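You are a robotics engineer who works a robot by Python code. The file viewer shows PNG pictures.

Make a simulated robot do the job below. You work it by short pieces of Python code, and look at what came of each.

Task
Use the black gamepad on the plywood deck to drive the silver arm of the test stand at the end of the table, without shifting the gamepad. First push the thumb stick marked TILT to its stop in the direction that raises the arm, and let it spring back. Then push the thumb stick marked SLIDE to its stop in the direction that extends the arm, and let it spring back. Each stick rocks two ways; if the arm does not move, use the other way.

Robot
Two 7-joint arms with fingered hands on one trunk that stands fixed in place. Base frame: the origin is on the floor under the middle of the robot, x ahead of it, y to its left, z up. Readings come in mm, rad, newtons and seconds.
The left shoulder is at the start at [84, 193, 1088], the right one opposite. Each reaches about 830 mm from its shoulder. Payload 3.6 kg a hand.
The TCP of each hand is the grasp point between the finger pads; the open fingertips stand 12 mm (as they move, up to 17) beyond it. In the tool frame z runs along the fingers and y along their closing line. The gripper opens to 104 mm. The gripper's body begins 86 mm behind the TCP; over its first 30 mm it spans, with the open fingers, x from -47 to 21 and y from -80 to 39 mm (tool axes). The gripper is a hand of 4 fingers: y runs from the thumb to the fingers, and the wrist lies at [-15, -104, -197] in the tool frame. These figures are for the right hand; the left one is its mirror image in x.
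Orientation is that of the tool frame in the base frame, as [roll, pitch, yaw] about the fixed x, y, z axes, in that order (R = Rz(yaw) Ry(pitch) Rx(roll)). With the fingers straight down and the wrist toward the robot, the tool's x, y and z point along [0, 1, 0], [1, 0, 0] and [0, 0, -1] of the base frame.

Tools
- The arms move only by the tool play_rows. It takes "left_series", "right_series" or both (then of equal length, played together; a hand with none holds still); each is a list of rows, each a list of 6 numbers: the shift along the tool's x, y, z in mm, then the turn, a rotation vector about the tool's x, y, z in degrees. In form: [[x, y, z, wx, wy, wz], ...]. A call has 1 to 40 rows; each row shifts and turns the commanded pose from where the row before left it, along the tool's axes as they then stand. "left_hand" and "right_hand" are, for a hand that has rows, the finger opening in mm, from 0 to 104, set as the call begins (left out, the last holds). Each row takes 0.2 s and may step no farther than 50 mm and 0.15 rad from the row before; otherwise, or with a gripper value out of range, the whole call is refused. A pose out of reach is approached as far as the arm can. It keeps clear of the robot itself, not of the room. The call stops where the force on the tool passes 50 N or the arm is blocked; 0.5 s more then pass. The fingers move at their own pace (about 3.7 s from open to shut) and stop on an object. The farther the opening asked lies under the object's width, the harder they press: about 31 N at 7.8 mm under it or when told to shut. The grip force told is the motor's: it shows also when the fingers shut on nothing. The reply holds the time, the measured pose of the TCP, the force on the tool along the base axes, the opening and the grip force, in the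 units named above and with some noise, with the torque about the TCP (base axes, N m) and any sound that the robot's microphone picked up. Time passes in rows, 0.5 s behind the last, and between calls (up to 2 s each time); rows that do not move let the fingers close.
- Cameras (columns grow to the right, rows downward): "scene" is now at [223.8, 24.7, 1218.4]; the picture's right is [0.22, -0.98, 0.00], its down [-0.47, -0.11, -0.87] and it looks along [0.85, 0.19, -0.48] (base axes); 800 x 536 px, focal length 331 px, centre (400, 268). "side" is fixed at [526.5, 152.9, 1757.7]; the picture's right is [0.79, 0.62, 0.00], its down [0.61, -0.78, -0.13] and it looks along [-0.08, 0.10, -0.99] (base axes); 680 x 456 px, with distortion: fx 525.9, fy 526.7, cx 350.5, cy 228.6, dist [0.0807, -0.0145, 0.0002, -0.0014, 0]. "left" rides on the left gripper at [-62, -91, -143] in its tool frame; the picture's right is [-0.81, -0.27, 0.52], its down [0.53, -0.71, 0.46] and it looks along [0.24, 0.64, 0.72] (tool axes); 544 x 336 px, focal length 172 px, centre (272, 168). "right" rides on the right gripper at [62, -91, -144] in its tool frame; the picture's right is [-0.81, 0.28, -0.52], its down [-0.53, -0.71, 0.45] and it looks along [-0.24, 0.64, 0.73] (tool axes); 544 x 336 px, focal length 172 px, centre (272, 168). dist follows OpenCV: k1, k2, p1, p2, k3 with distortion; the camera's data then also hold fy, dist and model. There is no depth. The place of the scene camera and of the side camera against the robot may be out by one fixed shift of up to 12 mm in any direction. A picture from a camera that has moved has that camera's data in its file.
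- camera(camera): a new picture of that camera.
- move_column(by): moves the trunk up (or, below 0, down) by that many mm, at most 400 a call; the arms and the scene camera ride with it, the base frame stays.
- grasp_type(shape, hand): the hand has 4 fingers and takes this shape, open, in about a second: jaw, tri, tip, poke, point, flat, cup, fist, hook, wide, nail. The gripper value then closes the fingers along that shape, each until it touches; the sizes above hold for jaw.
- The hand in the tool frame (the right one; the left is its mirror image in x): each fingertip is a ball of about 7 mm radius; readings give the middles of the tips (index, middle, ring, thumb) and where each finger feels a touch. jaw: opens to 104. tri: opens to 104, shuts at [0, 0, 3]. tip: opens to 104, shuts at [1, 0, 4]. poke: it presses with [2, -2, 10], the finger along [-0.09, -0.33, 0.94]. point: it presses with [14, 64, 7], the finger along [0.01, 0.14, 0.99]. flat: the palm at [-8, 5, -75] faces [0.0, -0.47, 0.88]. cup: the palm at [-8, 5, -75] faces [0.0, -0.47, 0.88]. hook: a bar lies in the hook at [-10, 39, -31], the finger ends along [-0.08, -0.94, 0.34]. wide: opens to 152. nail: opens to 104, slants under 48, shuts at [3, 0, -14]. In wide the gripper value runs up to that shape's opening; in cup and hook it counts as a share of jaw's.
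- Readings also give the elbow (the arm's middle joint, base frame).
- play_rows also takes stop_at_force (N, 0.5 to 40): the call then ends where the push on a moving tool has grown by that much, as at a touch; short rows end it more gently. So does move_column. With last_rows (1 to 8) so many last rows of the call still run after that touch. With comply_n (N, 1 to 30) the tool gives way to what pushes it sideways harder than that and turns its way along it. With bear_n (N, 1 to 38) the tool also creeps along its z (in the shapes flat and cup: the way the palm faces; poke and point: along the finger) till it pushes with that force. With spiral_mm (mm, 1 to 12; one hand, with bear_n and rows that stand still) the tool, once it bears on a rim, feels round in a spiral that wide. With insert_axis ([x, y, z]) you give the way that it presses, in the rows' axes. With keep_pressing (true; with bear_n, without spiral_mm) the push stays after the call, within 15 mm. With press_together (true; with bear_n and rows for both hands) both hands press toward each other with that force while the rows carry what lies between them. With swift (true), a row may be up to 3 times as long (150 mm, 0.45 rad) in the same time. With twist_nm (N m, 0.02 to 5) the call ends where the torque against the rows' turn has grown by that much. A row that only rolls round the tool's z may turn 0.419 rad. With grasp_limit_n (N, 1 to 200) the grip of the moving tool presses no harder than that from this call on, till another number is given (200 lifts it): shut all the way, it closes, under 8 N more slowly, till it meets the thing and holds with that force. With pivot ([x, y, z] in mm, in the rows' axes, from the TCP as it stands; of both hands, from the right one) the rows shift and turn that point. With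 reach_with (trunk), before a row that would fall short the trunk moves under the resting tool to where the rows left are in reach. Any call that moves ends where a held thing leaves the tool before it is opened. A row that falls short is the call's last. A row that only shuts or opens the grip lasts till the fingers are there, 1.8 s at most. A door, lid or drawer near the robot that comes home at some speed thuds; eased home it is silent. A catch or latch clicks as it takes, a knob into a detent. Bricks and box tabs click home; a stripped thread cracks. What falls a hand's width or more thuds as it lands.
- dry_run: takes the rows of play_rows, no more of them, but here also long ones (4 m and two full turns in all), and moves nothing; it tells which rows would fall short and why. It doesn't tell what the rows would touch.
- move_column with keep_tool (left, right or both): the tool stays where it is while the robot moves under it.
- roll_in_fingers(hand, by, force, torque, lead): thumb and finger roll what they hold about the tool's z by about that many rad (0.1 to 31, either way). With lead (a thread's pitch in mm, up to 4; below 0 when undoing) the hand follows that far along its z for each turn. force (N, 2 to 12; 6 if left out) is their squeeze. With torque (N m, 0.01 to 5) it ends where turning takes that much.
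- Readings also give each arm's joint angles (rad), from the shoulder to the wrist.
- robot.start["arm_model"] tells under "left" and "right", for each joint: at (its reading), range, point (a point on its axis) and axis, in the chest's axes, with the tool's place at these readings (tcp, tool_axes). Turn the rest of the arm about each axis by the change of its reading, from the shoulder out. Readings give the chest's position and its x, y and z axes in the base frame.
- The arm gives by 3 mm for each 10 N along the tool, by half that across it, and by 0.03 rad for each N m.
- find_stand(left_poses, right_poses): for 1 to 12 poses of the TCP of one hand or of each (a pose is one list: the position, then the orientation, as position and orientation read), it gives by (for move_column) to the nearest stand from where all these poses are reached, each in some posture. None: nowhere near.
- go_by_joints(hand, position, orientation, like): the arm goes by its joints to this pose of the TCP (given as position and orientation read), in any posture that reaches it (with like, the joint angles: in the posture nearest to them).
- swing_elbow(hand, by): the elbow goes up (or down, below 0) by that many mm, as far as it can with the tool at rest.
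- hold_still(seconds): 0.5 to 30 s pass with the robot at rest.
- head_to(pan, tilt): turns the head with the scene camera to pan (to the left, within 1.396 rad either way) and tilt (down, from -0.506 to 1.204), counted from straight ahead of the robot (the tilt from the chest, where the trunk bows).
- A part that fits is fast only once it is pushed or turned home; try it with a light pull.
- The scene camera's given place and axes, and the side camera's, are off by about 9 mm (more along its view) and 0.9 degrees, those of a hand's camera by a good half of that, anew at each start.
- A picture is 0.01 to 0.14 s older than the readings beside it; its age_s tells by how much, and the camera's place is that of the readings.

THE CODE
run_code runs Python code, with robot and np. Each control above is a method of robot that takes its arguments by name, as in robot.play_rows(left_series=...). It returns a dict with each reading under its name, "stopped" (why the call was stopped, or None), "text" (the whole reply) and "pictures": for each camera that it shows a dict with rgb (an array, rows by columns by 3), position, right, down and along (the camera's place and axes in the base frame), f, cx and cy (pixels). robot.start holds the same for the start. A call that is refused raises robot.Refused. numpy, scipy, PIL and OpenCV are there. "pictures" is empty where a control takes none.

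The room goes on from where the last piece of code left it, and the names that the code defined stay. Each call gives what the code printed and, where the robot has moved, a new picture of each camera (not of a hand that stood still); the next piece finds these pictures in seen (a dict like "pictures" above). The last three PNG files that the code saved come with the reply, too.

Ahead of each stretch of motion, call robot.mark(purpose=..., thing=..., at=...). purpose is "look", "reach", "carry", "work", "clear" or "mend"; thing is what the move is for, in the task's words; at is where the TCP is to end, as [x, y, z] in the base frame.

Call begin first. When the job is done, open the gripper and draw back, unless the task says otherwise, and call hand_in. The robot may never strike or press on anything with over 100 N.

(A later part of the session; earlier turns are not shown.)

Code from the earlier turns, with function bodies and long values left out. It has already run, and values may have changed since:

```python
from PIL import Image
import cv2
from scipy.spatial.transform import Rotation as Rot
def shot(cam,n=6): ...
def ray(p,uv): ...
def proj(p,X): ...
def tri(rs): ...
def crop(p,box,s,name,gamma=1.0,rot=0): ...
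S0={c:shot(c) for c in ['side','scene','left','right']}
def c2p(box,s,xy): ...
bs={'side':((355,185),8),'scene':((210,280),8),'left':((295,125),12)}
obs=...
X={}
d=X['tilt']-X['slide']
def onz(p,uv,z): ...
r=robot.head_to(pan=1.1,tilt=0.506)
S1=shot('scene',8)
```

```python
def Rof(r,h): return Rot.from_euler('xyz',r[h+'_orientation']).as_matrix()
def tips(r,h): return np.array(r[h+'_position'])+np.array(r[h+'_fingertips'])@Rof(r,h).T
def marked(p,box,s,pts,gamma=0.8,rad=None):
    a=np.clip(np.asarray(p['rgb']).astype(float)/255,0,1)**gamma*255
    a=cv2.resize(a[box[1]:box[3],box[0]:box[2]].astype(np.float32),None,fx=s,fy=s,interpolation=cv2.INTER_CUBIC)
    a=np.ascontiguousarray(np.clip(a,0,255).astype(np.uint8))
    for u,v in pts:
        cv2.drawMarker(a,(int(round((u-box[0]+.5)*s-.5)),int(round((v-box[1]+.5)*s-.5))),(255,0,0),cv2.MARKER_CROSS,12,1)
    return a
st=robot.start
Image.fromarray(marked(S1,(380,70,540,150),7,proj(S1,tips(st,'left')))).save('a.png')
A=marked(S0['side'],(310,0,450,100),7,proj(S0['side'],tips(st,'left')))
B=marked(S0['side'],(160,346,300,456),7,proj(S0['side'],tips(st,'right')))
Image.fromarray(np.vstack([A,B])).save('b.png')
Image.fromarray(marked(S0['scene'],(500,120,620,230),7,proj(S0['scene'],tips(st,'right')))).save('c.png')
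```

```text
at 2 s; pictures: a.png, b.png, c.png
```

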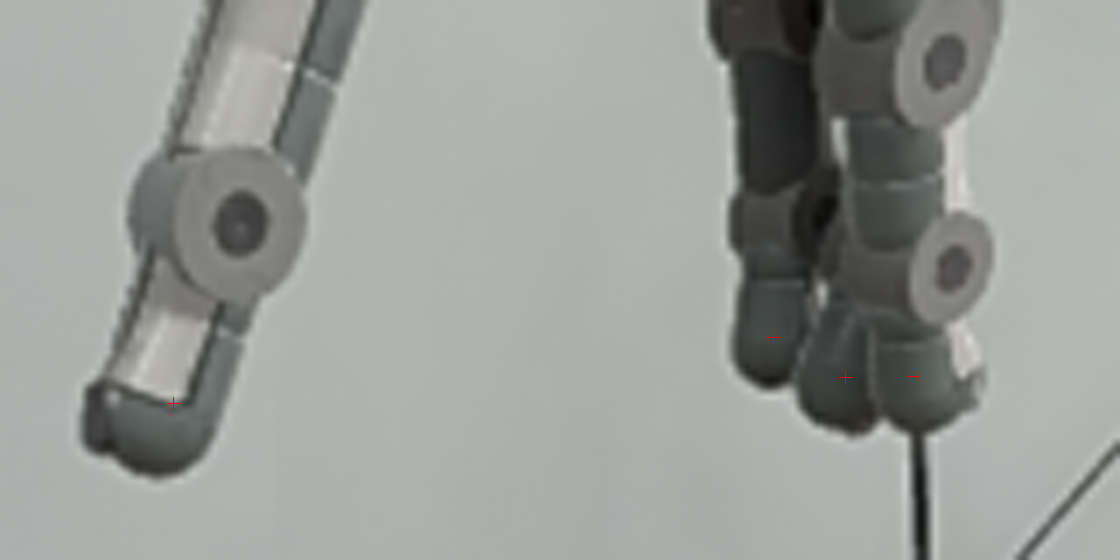

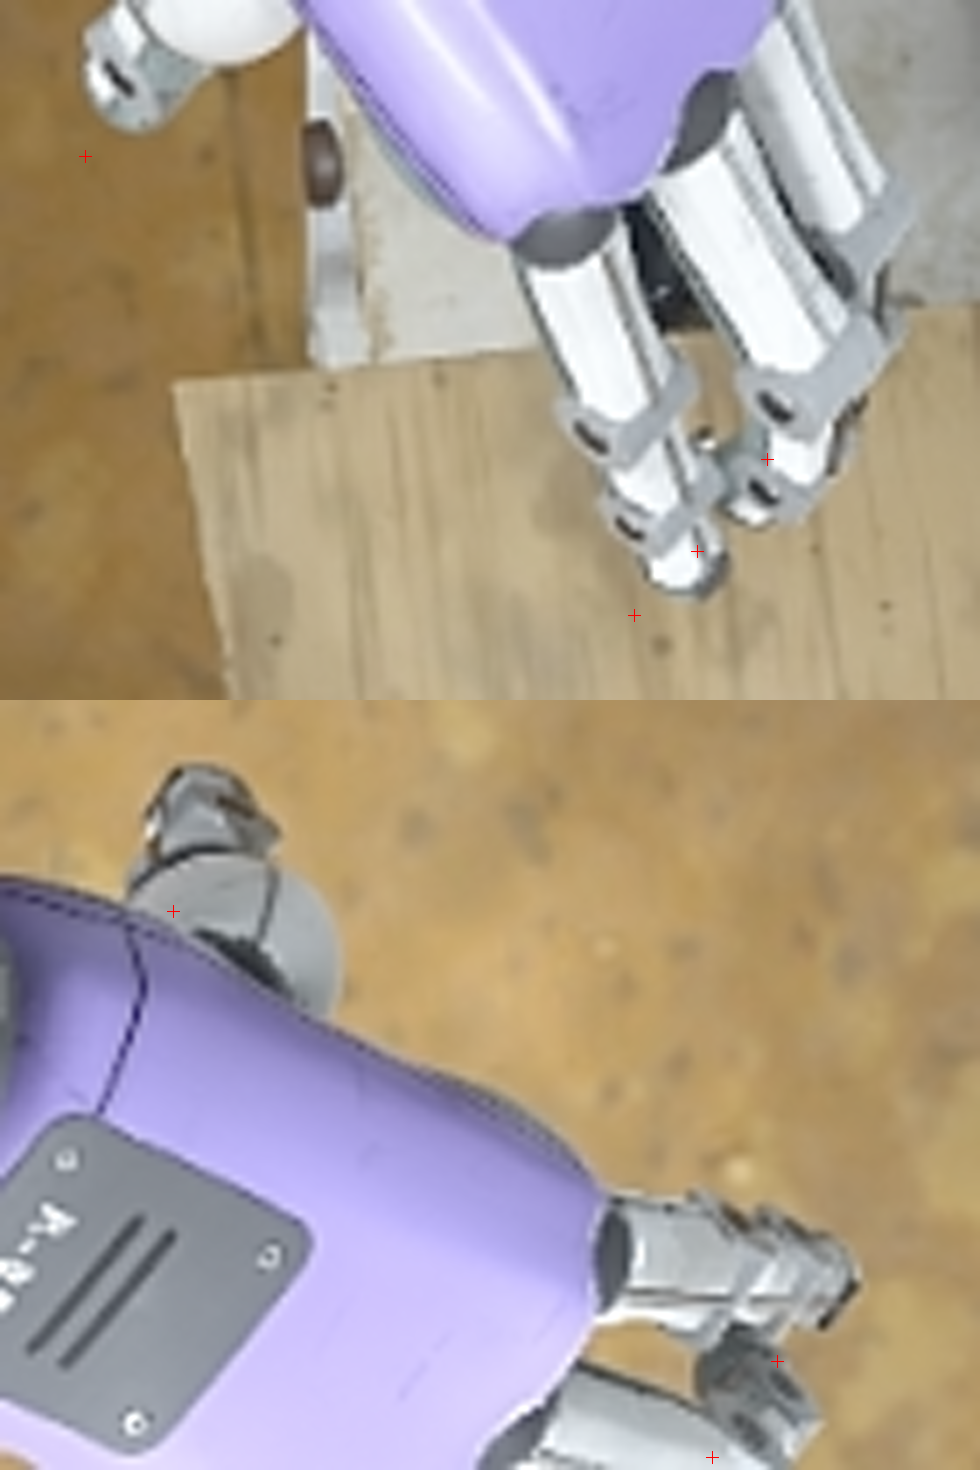

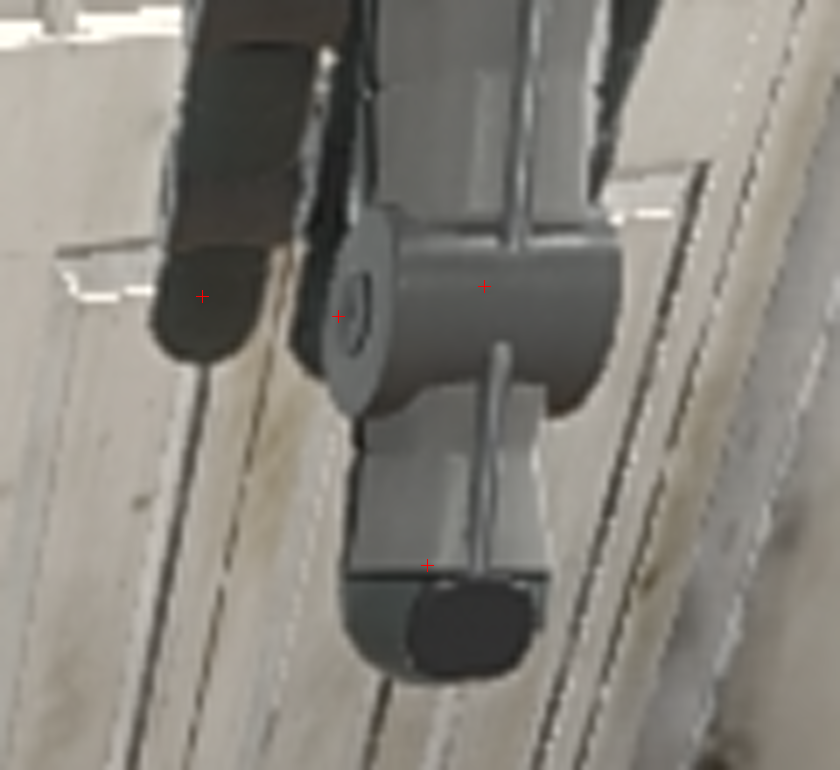

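```python
from scipy.optimize import least_squares
V={'side':(S0['side'],'side'),'scene':(S0['scene'],'scene'),'left':(S0['left'],'left'),'right':(S0['right'],'right'),'scene1':(S1,'scene')}
bs.update({'right':((30,90),9),'scene1':((535,300),8)})
for k,a,b in [('tilt',(503,155),(539,143)),('slide',(772,505),(932,568)),('b1',(525,370),(579,372)),('b2',(541,278),(579,283)),('b3',(640,236),(663,258)),('b4',(688,336),(743,369)),('b5',(659,436),(741,469)),('b6',(783,429),(877,493)),('led',(749,339),(798,387)),('Ltilt',(402,198),(423,194)),('Lslide',(669,563),(779,618))]:
    obs[k]['right']=a; obs[k]['scene1']=b
O=[(k,c,c2p(*bs[c],xy),0.35) for k,o in obs.items() for c,xy in o.items()]
tl,tr=tips(st,'left'),tips(st,'right')
KN=[(tl[3],'scene1',c2p((380,70),7,(160,420)),1.5),(tl[0],'scene1',c2p((380,70),7,(917,386)),1),(tl[2],'scene1',c2p((380,70),7,(771,346)),1),
(tr[0],'scene',c2p((500,120),7,(205,312)),1),(tr[3],'scene',c2p((500,120),7,(432,598)),2),
(tl[3],'side',c2p((310,0),7,(138,88)),1.5),(tl[0],'side',c2p((310,0),7,(683,546)),1.5),(tr[3],'side',c2p((160,346),7,(200,122)),2),(tr[0],'side',c2p((160,346),7,(808,580)),2)]
def corr(p,e):
    q=dict(p); R=np.array([p['right'],p['down'],p['along']]).T
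    q['position']=np.array(p['position'])+R@e[:3]
    R2=R@Rot.from_rotvec(np.radians(e[3:6])).as_matrix()
    q['right'],q['down'],q['along']=R2.T; return q
cams=['side','scene','left','right']
pri={'side':[9,9,12,.6,.6,.6],'scene':[6,6,9,.6,.6,.6],'left':[3,3,4,.35,.35,.35],'right':[3,3,4,.35,.35,.35]}
def bundle():
    names=list(X)
    def res(v):
        E={c:v[6*i:6*i+6] for i,c in enumerate(cams)}
        Q={n:corr(p,E[c]) for n,(p,c) in V.items()}
        Y=dict(zip(names,v[24:].reshape(-1,3)))
        out=[E[c]/pri[c] for c in cams]
        out+=[(proj(Q[c],Y[k])[0]-uv)/s for k,c,uv,s in O]
        out+=[(proj(Q[c],x)[0]-uv)/s for x,c,uv,s in KN]
        return np.concatenate(out)
    s=least_squares(res,np.r_[np.zeros(24),np.concatenate([X[n] for n in names])],diff_step=None)
    C=np.sqrt(np.diag(np.linalg.inv(s.jac.T@s.jac)))
    E={c:s.x[6*i:6*i+6] for i,c in enumerate(cams)}
    for n,x in zip(names,s.x[24:].reshape(-1,3)): X[n]=x; print(n,x.round(1))
    print('sd',C[24:27],'cost',s.cost,len(s.fun)); print({c:e.round(2) for c,e in E.items()}); print(s.fun[-2*len(KN):].round(1))
    return E
E=bundle()
d=X['tilt']-X['slide'];print(np.linalg.norm(d),np.degrees(np.arctan2(d[1],d[0])))
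AM=robot.start['arm_model']
def fk(h,q,r=st):
    m=AM[h]; pts=np.array(m['point']+[m['tcp']],float); ax=np.array(m['axis'],float); T=np.array(m['tool_axes'],float)
    for i in range(7):
        R=Rot.from_rotvec(ax[i]/np.linalg.norm(ax[i])*(q[i]-m['at'][i])).as_matrix()
        pts[i+1:]=(pts[i+1:]-pts[i])@R.T+pts[i]; ax[i+1:]=ax[i+1:]@R.T; T=T@R.T
    C=np.array(r['chest axes']); return np.array(r['chest position'])+pts@C,(T@C).T
print(fk('left',st['left_joint angles']))
```

```text
tilt [602.9 314.6 926.6]
slide [561.1 224.  926.3]
b1 [564.  278.2 918.6]
b2 [584.5 292.6 918.9]
b3 [604.8 290.3 918.3]
b4 [589.1 266.5 918.3]
b5 [566.3 252.9 918.3]
b6 [580.8 239.7 917.8]
led [598.9 262.1 914. ]
Ltilt [586.7 323.3 915.4]
Lslide [543.8 232.5 915.5]
sd [2.30054435 1.60156482 1.57391484] cost 23.556633885406793 150
{'side': array([-6.01,  9.26,  0.4 , -0.13,  0.04, -0.69]), 'scene': array([ 1.89, -4.05,  8.24,  0.15,  0.12,  0.01]), 'left': array([ 0.21,  1.68,  0.04, -0.16,  0.01,  0.17]), 'right': array([-1.55,  2.25, -4.88, -0.29, -0.23,  0.2 ])}
[-0.6 -0.5 -0.6  0.1 -0.3  0.1  0.2  0.3  0.9  0.1 -0.1 -0.3 -0.1  0.5
 -0.1  0.5 -0.8  0.3]
99.80687670565327 65.24354044610203
(array([[  83.76216   ,  124.206     , 1088.214     ],
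       [  83.73496   ,  192.206     , 1088.214     ],
       [  81.41761456,  283.78704467, 1107.25507696],
       [  93.43747371,  493.22691201, 1174.61322667],
       [ 151.15415059,  477.65824545, 1250.61351554],
       [ 263.64499967,  389.82268614, 1384.71519299],
       [ 296.79751291,  389.96219492, 1340.82597268],
       [ 368.32774927,  375.06237516, 1187.54280272]]), array([[-1.17049258e-03,  9.99928294e-01,  8.35002344e-04],
       [ 9.99999446e-01,  1.15385481e-03,  2.55724039e-04],
       [ 1.99895127e-04,  8.35309734e-04, -9.99928848e-01]]))
at 2 s; pictures: none, as the robot has not moved
```

```python
azf=np.radians(65.1-90); f=np.array([np.cos(azf),np.sin(azf),0]); lft=np.array([-f[1],f[0],0]); up=np.array([0,0,1.])
def Rtool(az,tilt):
    a=np.radians(az); y=np.array([np.cos(a),np.sin(a),0]); z=-up; x=np.cross(y,z)
    return np.array([x,y,z]).T@Rot.from_euler('x',tilt,degrees=True).as_matrix()
print(Rtool(0,8)@[0.01,.14,.99])
TIP={'right':np.array([14,63,0.]),'left':np.array([-14,63,0.])}
def ik(h,p,R,q0,ez=None):
    rg=np.array(AM[h]['range'])
    def res(q):
        pts,T=fk(h,q)
        o=[pts[-1]-p,200*Rot.from_matrix(R.T@T).as_rotvec(),0.5*(q-q0)]
        if ez is not None:o.append([0.1*(pts[3,2]-ez)])
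        return np.concatenate(o)
    s=least_squares(res,q0,bounds=(rg[:,0],rg[:,1])); return s.x,np.linalg.norm(s.fun[:6])
C1=corr(S1,E['scene'])
ims=[]
for h,az,tl_,ez in [('left',-25,8,None),('left',-25,8,1000),('left',0,8,None),('right',55,0,None),('right',50,4,None),('right',65,0,None)]:
    R=Rtool(az,tl_); p=X['tilt']-17*f-R@TIP[h]
    q,e=ik(h,p,R,np.array(st[h+'_joint angles']),ez); pts,_=fk(h,q)
    print(h,az,tl_,ez,'err',round(e,1),q.round(2),'elbow',pts[3].round(),'wrist',pts[5].round())
    a=S1['rgb'].astype(np.uint8).copy(); b=a.copy()
    for i,j,rad in [(1,3,55),(3,5,45),(5,6,40),(6,7,35)]:
        for t in np.linspace(0,1,15):
            x=pts[i]*(1-t)+pts[j]*t; z=(x-C1['position'])@C1['along']
            if z>60: cv2.circle(b,tuple(int(v) for v in proj(C1,x)[0]),int(331*rad/z),(255,0,0),-1)
    ims.append(cv2.resize(cv2.addWeighted(a,.6,b,.4,0),None,fx=.6,fy=.6))
Image.fromarray(np.vstack([np.hstack(ims[:3]),np.hstack(ims[3:])])).save('a.png')
def onerow(r,h,p,R):
    R0=Rof(r,h); return [list(R0.T@(p-np.array(r[h+'_position'])))+list(np.degrees(Rot.from_matrix(R0.T@R).as_rotvec()))]
for h,az,tl_ in [('left',-25,8),('right',55,0),('right',50,4),('right',65,0)]:
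    R=Rtool(az,tl_); p=X['tilt']-17*f-R@TIP[h]
    print(h,az,robot.dry_run(**{h+'_series':onerow(r,h,p,R)})['text'])
```

```text
[ 8.56159673e-04  1.00000000e-02 -9.99849622e-01]
left -25 8 None err 0.0 [-0.19  1.96  0.72  1.66  1.9  -0.96 -0.13] elbow [ 194.  474. 1170.] wrist [ 474.  407. 1145.]
left -25 8 1000 err 0.2 [-1.15  1.87  1.96  1.66  1.57 -1.3  -0.06] elbow [ 203.  482. 1080.] wrist [ 475.  406. 1145.]
left 0 8 None err 0.0 [-0.09  1.98  0.64  1.88  1.55 -0.99  0.65] elbow [ 189.  472. 1183.] wrist [ 449.  351. 1145.]
right 55 0 None err 0.0 [ 2.13 -0.26 -1.38  0.92 -1.85  1.08 -2.9 ] elbow [ 378.  -84. 1087.] wrist [ 515.  168. 1124.]
right 50 4 None err 0.0 [ 2.17 -0.33 -1.39  0.83 -1.85  1.16 -2.84] elbow [ 369.  -64. 1098.] wrist [ 511.  186. 1135.]
right 65 0 None err 18.5 [ 2.25 -0.2  -1.62  0.98 -1.57  0.89 -3.  ] elbow [ 382. -101. 1116.] wrist [ 519.  154. 1119.]
left -25 every row is in reach
left fingertips at the last pose, as now bent (base frame): [[586.0, 331.0, 924.0], [594.0, 346.0, 923.0], [602.0, 361.0, 927.0], [483.0, 385.0, 941.0]]
right 55 every row is in reach
right fingertips at the last pose, as now bent (base frame): [[592.0, 313.0, 923.0], [606.0, 304.0, 922.0], [620.0, 295.0, 926.0], [530.0, 214.0, 925.0]]
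right 50 every row is in reach
right fingertips at the last pose, as now bent (base frame): [[591.0, 313.0, 924.0], [605.0, 303.0, 923.0], [618.0, 292.0, 927.0], [521.0, 220.0, 933.0]]
right 65 right hand would fall short: row 1 (row 1: joint 7 at its end (1 is at the shoulder); short by 30.0 mm and 0.087 rad; another posture of the arm reaches the last pose; with reach_with the robot looks for a place from which the rows are in reach)
right fingertips at the last pose, as now bent (base frame): [[593.0, 314.0, 923.0], [609.0, 308.0, 922.0], [625.0, 301.0, 926.0], [549.0, 206.0, 925.0]]
at 2 s; pictures: scene, side, a.png
```

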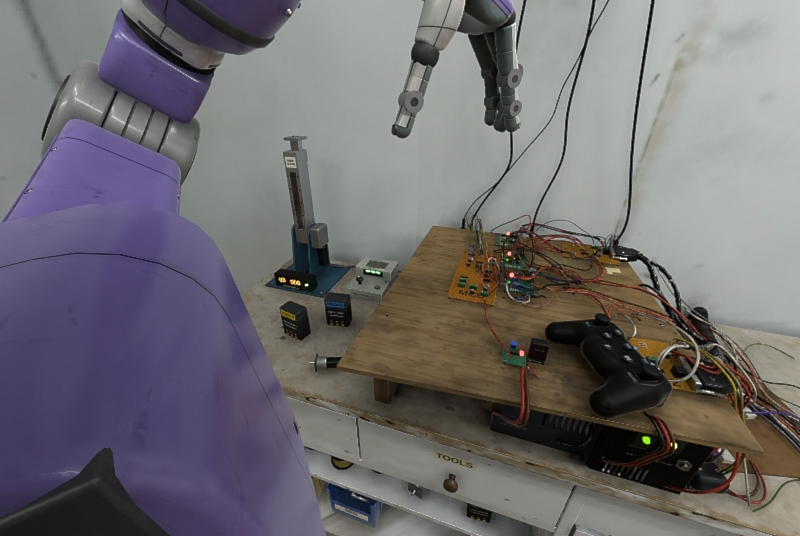

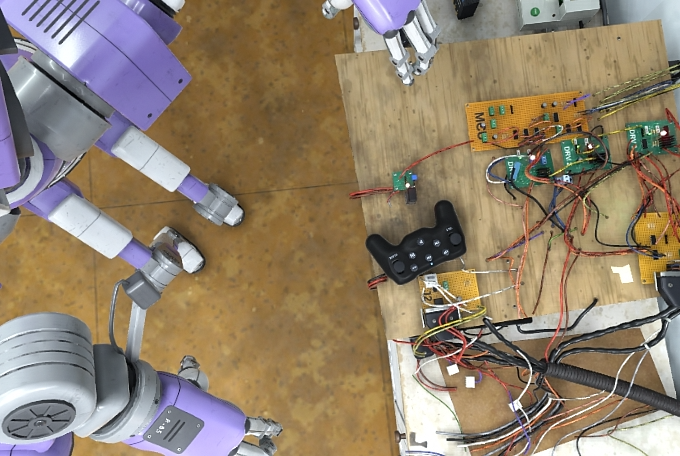

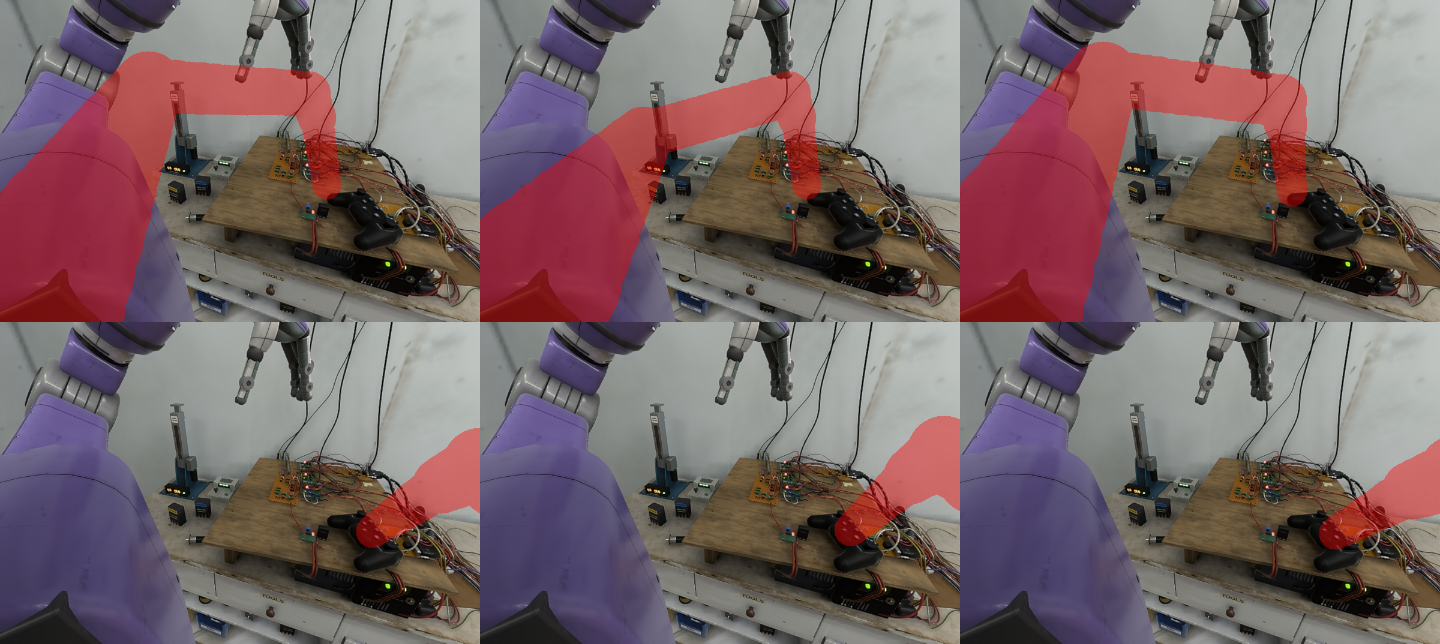

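```python
C0=corr(S0['scene'],E['scene'])
print('wire loop',tri([ray(C0,(335,293)),ray(C1,(682,345.6))]))
RW=Rtool(48,4)
hov=X['tilt']-21*f+22*up
robot.mark(purpose='reach',thing='thumb stick marked TILT',at=list(map(float,X['tilt']-21*f-RW@TIP['right'])))
r=robot.grasp_type(shape='point',hand='right')
print(r['text'])
for t in [hov,X['tilt']+21*f+22*up,X['tilt']+21*f,X['slide']-21*f]:
    print(robot.dry_run(right_series=onerow(r,'right',t-RW@TIP['right'],RW))['text'])
```

```text
wire loop (array([684.2461725 , 242.09520045, 899.18639857]), [0.033155818073736146, 0.03315581807368355])
time_s: 3.2
left_position: [368.8, 375.9, 1187.3]
left_orientation: [-3.141, 0.001, 1.57]
left_force: [0.3, -0.1, -0.3]
left_moment: [-0.03, 0.0, 0.01]
left_gripper_width: 103.9
left_grasp_force: 0.1
left_shape: jaw
left_fingertips: [[-5.0, 58.0, 2.8], [10.4, 59.3, 4.3], [27.6, 59.5, 0.0], [0.0, -58.9, 1.4]]
left_joint angles: [0.7, 1.777, 0.815, 1.89, 1.831, -1.773, 0.476]
left_elbow: [94.9, 494.6, 1171.8]
right_position: [496.0, -27.8, 1159.0]
right_orientation: [3.139, -0.001, 1.572]
right_force: [-0.6, 0.7, -0.5]
right_moment: [0.03, 0.0, 0.02]
right_gripper_width: 0.0
right_grasp_force: 0.1
right_shape: point
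right_fingertips: [[12.9, 61.6, 1.5], [-10.4, -7.5, -54.6], [-25.4, -10.5, -57.0], [18.4, 33.9, -26.9]]
right_joint angles: [2.583, 0.417, -1.201, 1.721, -1.731, 1.874, -1.899]
right_elbow: [348.4, -297.3, 1221.9]
trunk travel left (down, up): [-318.0, 218.0]
chest position: [67.1, -0.4, 1099.2]
chest axes: [[0.8356, 0.0, -0.5493], [0.0, 1.0, 0.0], [0.5493, 0.0, 0.8356]]
head pan, tilt: [1.1, 0.506]
every row is in reach
right fingertips at the last pose, as now bent (base frame): [[585.0, 322.0, 948.0], [558.0, 259.0, 1009.0], [567.0, 246.0, 1011.0], [564.0, 306.0, 977.0]]
right hand would fall short: row 1 (row 1: the arm would meet the robot's body; short by 4.0 mm and 0.017 rad; the last pose is in reach with the trunk moved by 50.0 mm; with reach_with the robot looks for a place from which the rows are in reach)
right fingertips at the last pose, as now bent (base frame): [[623.0, 305.0, 947.0], [596.0, 241.0, 1009.0], [605.0, 228.0, 1011.0], [602.0, 289.0, 977.0]]
every row is in reach
right fingertips at the last pose, as now bent (base frame): [[623.0, 305.0, 925.0], [596.0, 241.0, 987.0], [605.0, 228.0, 989.0], [602.0, 289.0, 955.0]]
every row is in reach
right fingertips at the last pose, as now bent (base frame): [[543.0, 232.0, 925.0], [517.0, 168.0, 987.0], [525.0, 155.0, 988.0], [522.0, 216.0, 955.0]]
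at 3 s; pictures: scene, right, side
```

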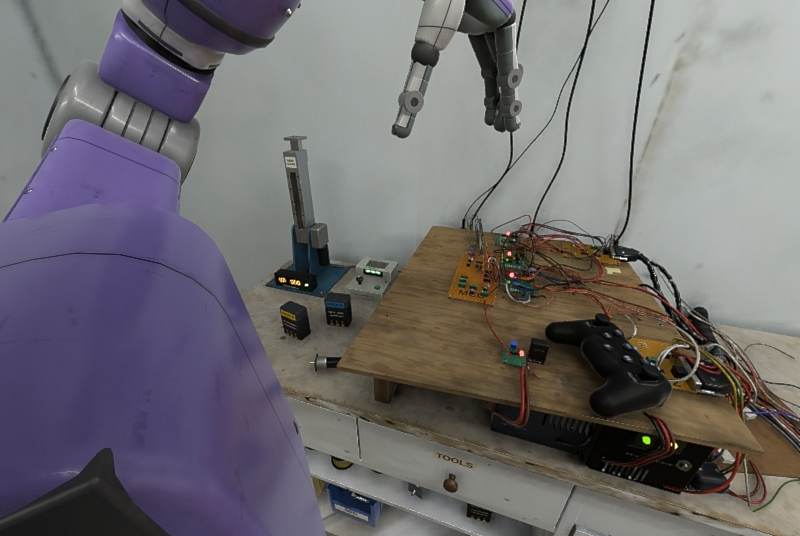

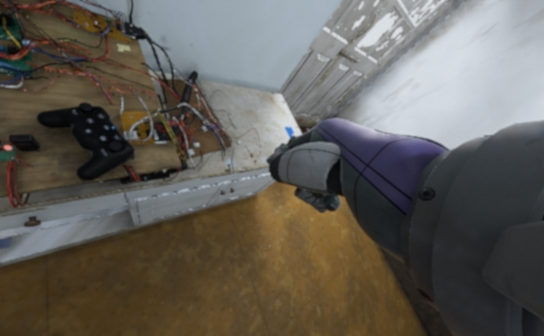

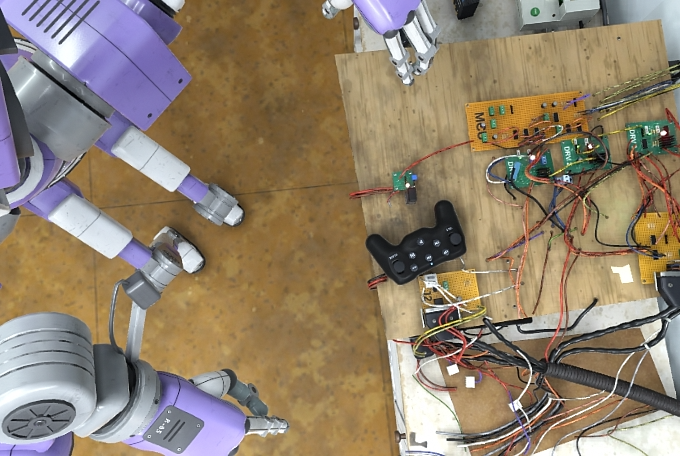

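```python
TIP['right']=np.array([12.9,61.6,1.5])
def rows_from(p0,R0,poses):
    rows=[]
    for p,R in poses:
        rows.append([float(v) for v in np.r_[R0.T@(p-p0),np.degrees(Rot.from_matrix(R0.T@R).as_rotvec())]]); p0,R0=p,R
    return rows
T,Sl=X['tilt'],X['slide']
for az,tl_ in [(48,4),(48,1),(52,2),(52,4),(55,2),(44,0),(50,0)]:
    R=Rtool(az,tl_)
    seq=[T-21*f+22*up,T-21*f,T-4*f,T-20*f+14*up,T+21*f+14*up,T+21*f,T+4*f,T+20*f+16*up,Sl-21*f+16*up,Sl-21*f,Sl+21*f]
    t=robot.dry_run(right_series=rows_from(np.array(r['right_position']),Rof(r,'right'),[(s-R@TIP['right'],R) for s in seq]))['text']
    print(az,tl_,t.split('\n')[0])
```

```text
48 4 right hand would fall short: row 5, 6, 8 (row 5: the arm would meet the robot's body; short by 16.0 mm and 0.0 rad; another posture of the arm reaches the last pose; with reach_with the robot looks for a place from which the rows are in reach)
48 1 every row is in reach
52 2 right hand would fall short: row 5, 8 (row 5: joint 7 at its end (1 is at the shoulder); short by 4.0 mm and 0.0 rad; another posture of the arm reaches the last pose; with reach_with the robot looks for a place from which the rows are in reach)
52 4 right hand would fall short: row 5, 6, 8 (row 5: joint 7 at its end (1 is at the shoulder); short by 21.0 mm and 0.0 rad; another posture of the arm reaches the last pose; with reach_with the robot looks for a place from which the rows are in reach)
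55 2 right hand would fall short: row 5, 6, 7, 8 (row 5: joint 7 at its end (1 is at the shoulder); short by 24.0 mm and 0.0 rad; another posture of the arm reaches the last pose; with reach_with the robot looks for a place from which the rows are in reach)
44 0 every row is in reach
50 0 every row is in reach
at 3 s; pictures: scene, side
```

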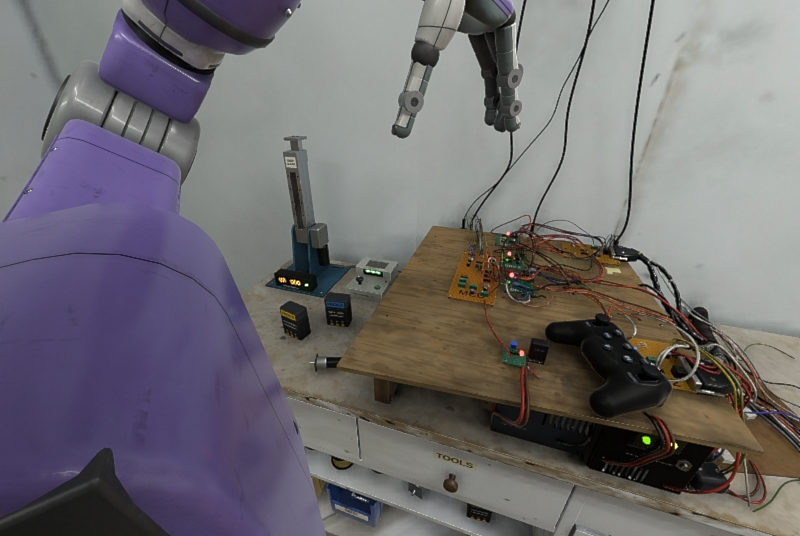

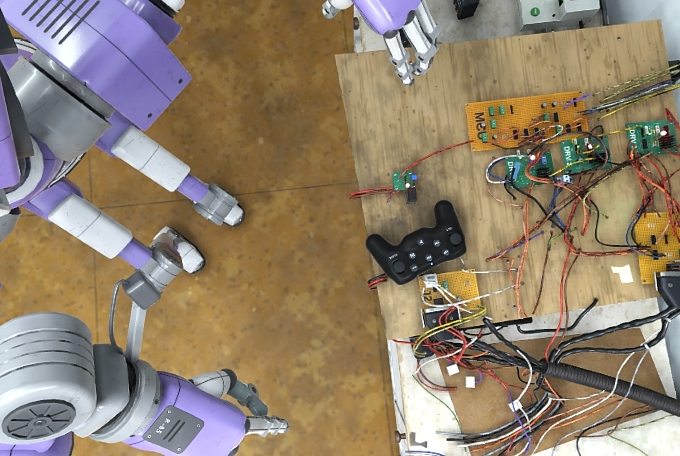

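```python
from scipy.spatial.transform import Slerp
RW=Rtool(48,0); tp=TIP['right']
cmd={'p':np.array(r['right_position'],float),'R':Rof(r,'right')}
def play(poses,**kw):
    global r
    rows=rows_from(cmd['p'],cmd['R'],poses)
    r=robot.play_rows(right_series=rows,**kw)
    cmd['p'],cmd['R']=poses[-1]
    if r['stopped']: cmd['p']=np.array(r['right_position'],float)
    return r
def show(r):
    print('\n'.join(l for l in r['text'].split('\n') if not l.startswith('left_')))
def rel(r,c):
    d=tips(r,'right')[0]-c; return np.round([d@f,d@lft,d[2]],1)
t0=cmd['p']+cmd['R']@tp; t1=T-22*f+20*up; tc=t1+np.array([0,-60,130])
sl=Slerp([0,1],Rot.from_matrix([cmd['R'],RW]))
N=18; poses=[]
for i in range(1,N+1):
    s=0.5-0.5*np.cos(np.pi*i/N); R=sl(min(s,1)).as_matrix()
    t=(1-s)**2*t0+2*s*(1-s)*tc+s*s*t1
    poses.append((t-R@tp,R))
dr=robot.dry_run(right_series=rows_from(cmd['p'],cmd['R'],poses))['text']; print(dr)
if dr.startswith('every row'):
    play(poses); show(r); print(rel(r,T))
```

```text
every row is in reach
right fingertips at the last pose, as now bent (base frame): [[584.0, 325.0, 947.0], [555.0, 258.0, 1004.0], [564.0, 245.0, 1005.0], [562.0, 307.0, 975.0]]
time_s: 7.3
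right_position: [553.0, 269.5, 947.8]
right_orientation: [-3.137, 0.002, 2.405]
right_force: [-0.6, -0.8, -1.3]
right_moment: [0.02, -0.03, 0.01]
right_gripper_width: 0.0
right_grasp_force: 0.1
right_shape: point
right_fingertips: [[13.5, 58.5, 2.7], [-10.2, -6.8, -58.3], [-24.8, -9.5, -62.8], [17.8, 31.0, -27.2]]
right_joint angles: [2.272, -0.278, -1.539, 0.958, -1.752, 1.052, -2.67]
right_elbow: [373.0, -78.6, 1128.3]
right joints allow a turn about the tool's z of: [0.349, -0.175]
trunk travel left (down, up): [-318.0, 218.0]
chest position: [67.2, -0.4, 1098.9]
chest axes: [[0.8354, 0.0, -0.5496], [0.0, 1.0, 0.0], [0.5496, 0.0, 0.8354]]
head pan, tilt: [1.1, 0.506]
[-21.7  -2.1  18.2]
at 7 s; pictures: scene, right, side
```

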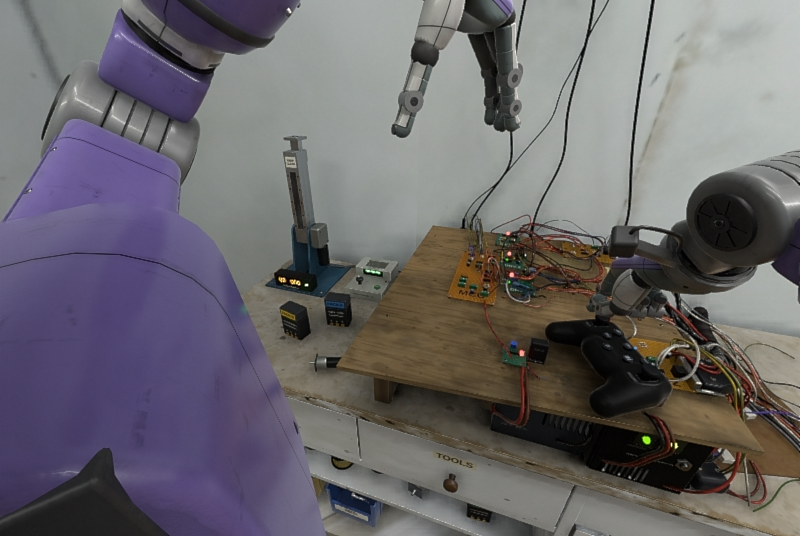

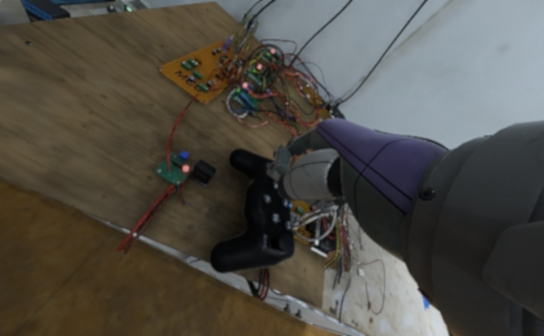

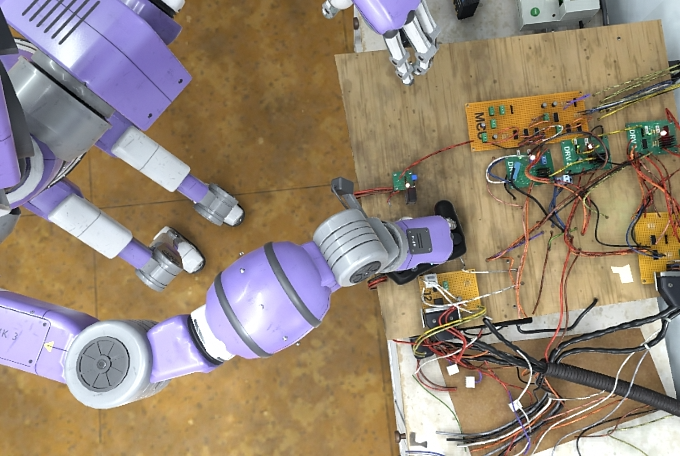

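```python
S2={c:shot(c,8) for c in ['side','scene','left','right']}
r2=robot.camera(camera='scene'); show(r2)
pts=np.array(list(X.values()))
tp_=tips(r,'right')[[0,3]]
Image.fromarray(marked(S2['scene'],(560,270,660,360),11,proj(corr(S2['scene'],E['scene']),np.vstack([pts,tp_])),0.6)).save('a.png')
Image.fromarray(marked(S2['right'],(220,135,320,265),9,proj(corr(S2['right'],E['right']),np.vstack([pts,tp_])),0.55)).save('b.png')
Image.fromarray(marked(S2['left'],(295,125,380,190),12,proj(corr(S2['left'],E['left']),np.vstack([pts,tp_])),0.6)).save('c.png')
```

```text
taken
at 7 s; pictures: a.png, b.png, c.png
```

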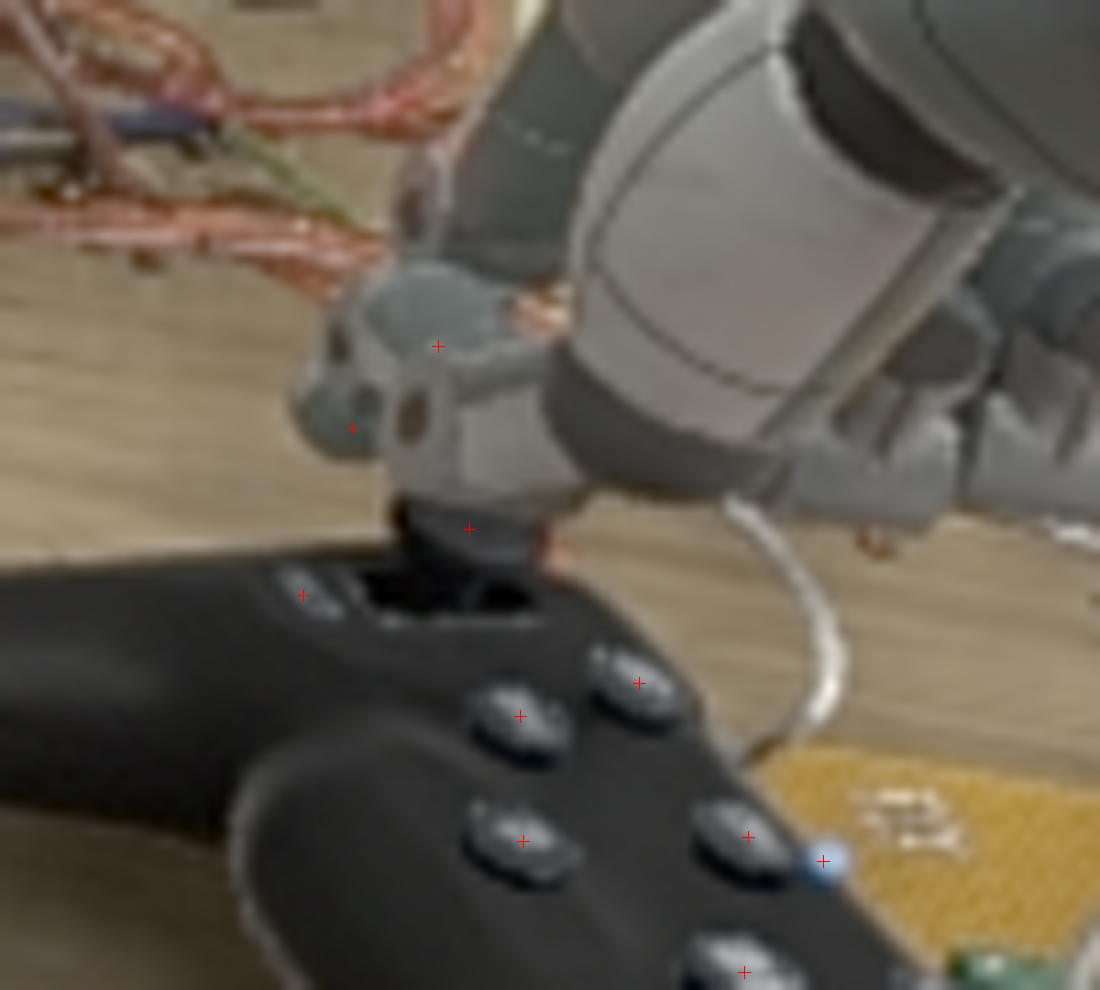

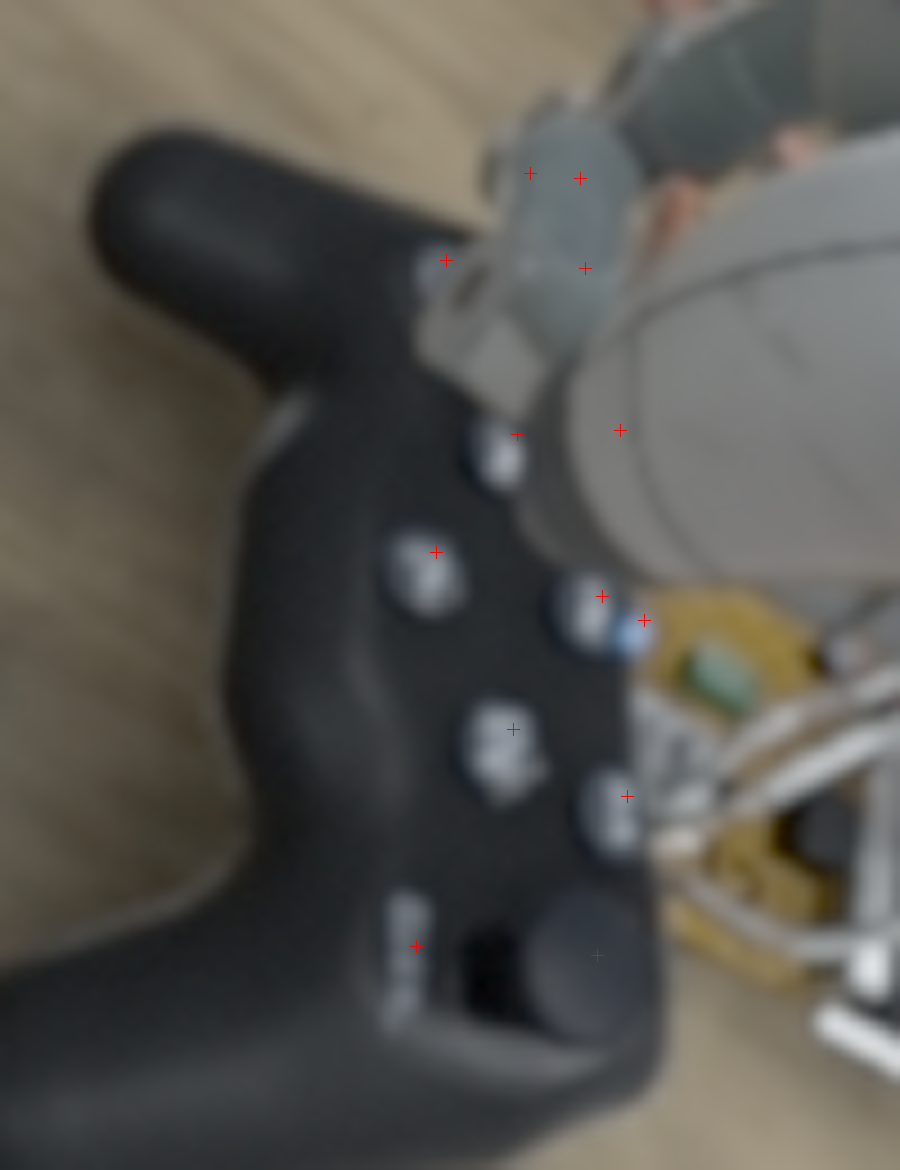

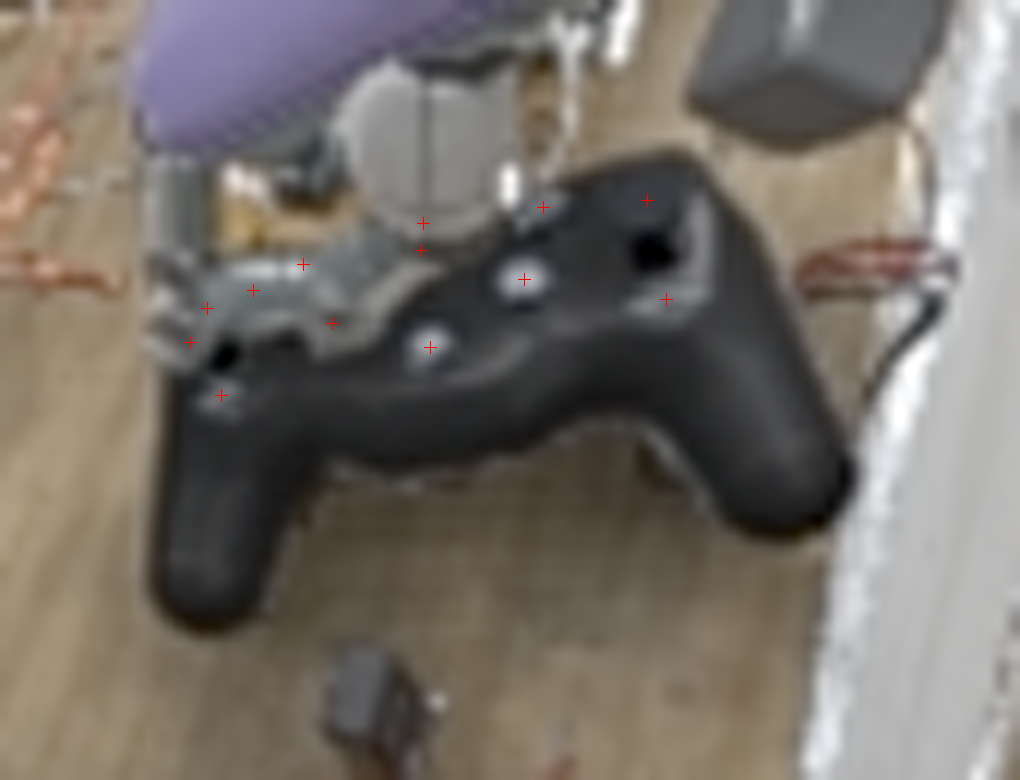

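```python
V['right2']=(S2['right'],'right'); V['scene2']=(S2['scene'],'scene')
for k,xy in [('b1',(430,573)),('b2',(503,456)),('b4',(591,611)),('b5',(502,745)),('b6',(617,812)),('led',(632,634)),('slide',(589,963)),('Lslide',(404,959))]:
    O.append((k,'right2',c2p((220,135),9,xy),0.4))
KN.append((tips(r,'right')[0],'scene2',c2p((560,270),11,(357,409)),0.7))
E=bundle()
d=X['tilt']-X['slide'];print(np.linalg.norm(d),np.degrees(np.arctan2(d[1],d[0])))
def ortho(p,c,z,half=25,s=10,gamma=0.55):
    g=np.arange(-half,half,1/s)+0.5/s
    A,B=np.meshgrid(g,g)
    W=c[None]*[1,1,0]+z*up+(-A.reshape(-1,1))*lft+(-B.reshape(-1,1))*f
    uv=proj(p,W).reshape(len(g),len(g),2).astype(np.float32)
    a=(np.clip(np.asarray(p['rgb'])/255,0,1)**gamma*255*1.5).astype(np.float32)
    o=np.ascontiguousarray(np.clip(cv2.remap(a,uv[...,0],uv[...,1],cv2.INTER_CUBIC),0,255).astype(np.uint8))
    for i in range(-20,21,5):
        for j in range(-20,21,5): cv2.circle(o,((half+i)*s,(half+j)*s),2 if i==j==0 else 1,(255,0,0),-1)
    return o
Q={n:corr(p,E[c]) for n,(p,c) in V.items()}
for nm,k in [('a.png','tilt'),('b.png','slide')]:
    Image.fromarray(np.vstack([np.hstack([ortho(Q[n],X[k],z,s=8) for n in ['side','scene','scene1','right2']]) for z in [X[k][2],X['L'+k][2]]])).save(nm)
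Image.fromarray(marked(S2['side'],(410,190,490,280),11,proj(corr(S2['side'],E['side']),np.vstack([X['tilt'],tp_])),0.6)).save('c.png')
```

```text
tilt [603.3 314.5 925.7]
slide [561.8 224.  925.5]
b1 [564.2 277.8 918. ]
b2 [584.7 292.3 917.9]
b3 [605.3 290.1 917.3]
b4 [589.5 266.4 917.4]
b5 [566.7 252.6 917.5]
b6 [581.3 239.4 917.1]
led [599.4 261.9 913. ]
Ltilt [587.  323.1 914.4]
Lslide [544.2 232.3 914.7]
sd [2.02457492 1.25602201 1.43626532] cost 31.781825324765737 168
{'side': array([-5.66,  7.78,  0.59, -0.27,  0.02, -0.72]), 'scene': array([ 2.08, -5.53,  8.98, -0.11,  0.14,  0.06]), 'left': array([ 0.46,  1.63,  0.75, -0.18,  0.03,  0.12]), 'right': array([-1.69, -0.68, -6.85, -0.45,  0.04, -0.2 ])}
[-1.  -0.7 -0.6 -0.5 -0.4 -0.7  0.2 -0.   1.1  0.5 -0.1 -0.5 -0.1  0.5
 -0.2  0.4 -0.9  0.2 -0.6  1.7]
99.52852167380671 65.39291555245406
at 7 s; pictures: a.png, b.png, c.png
```

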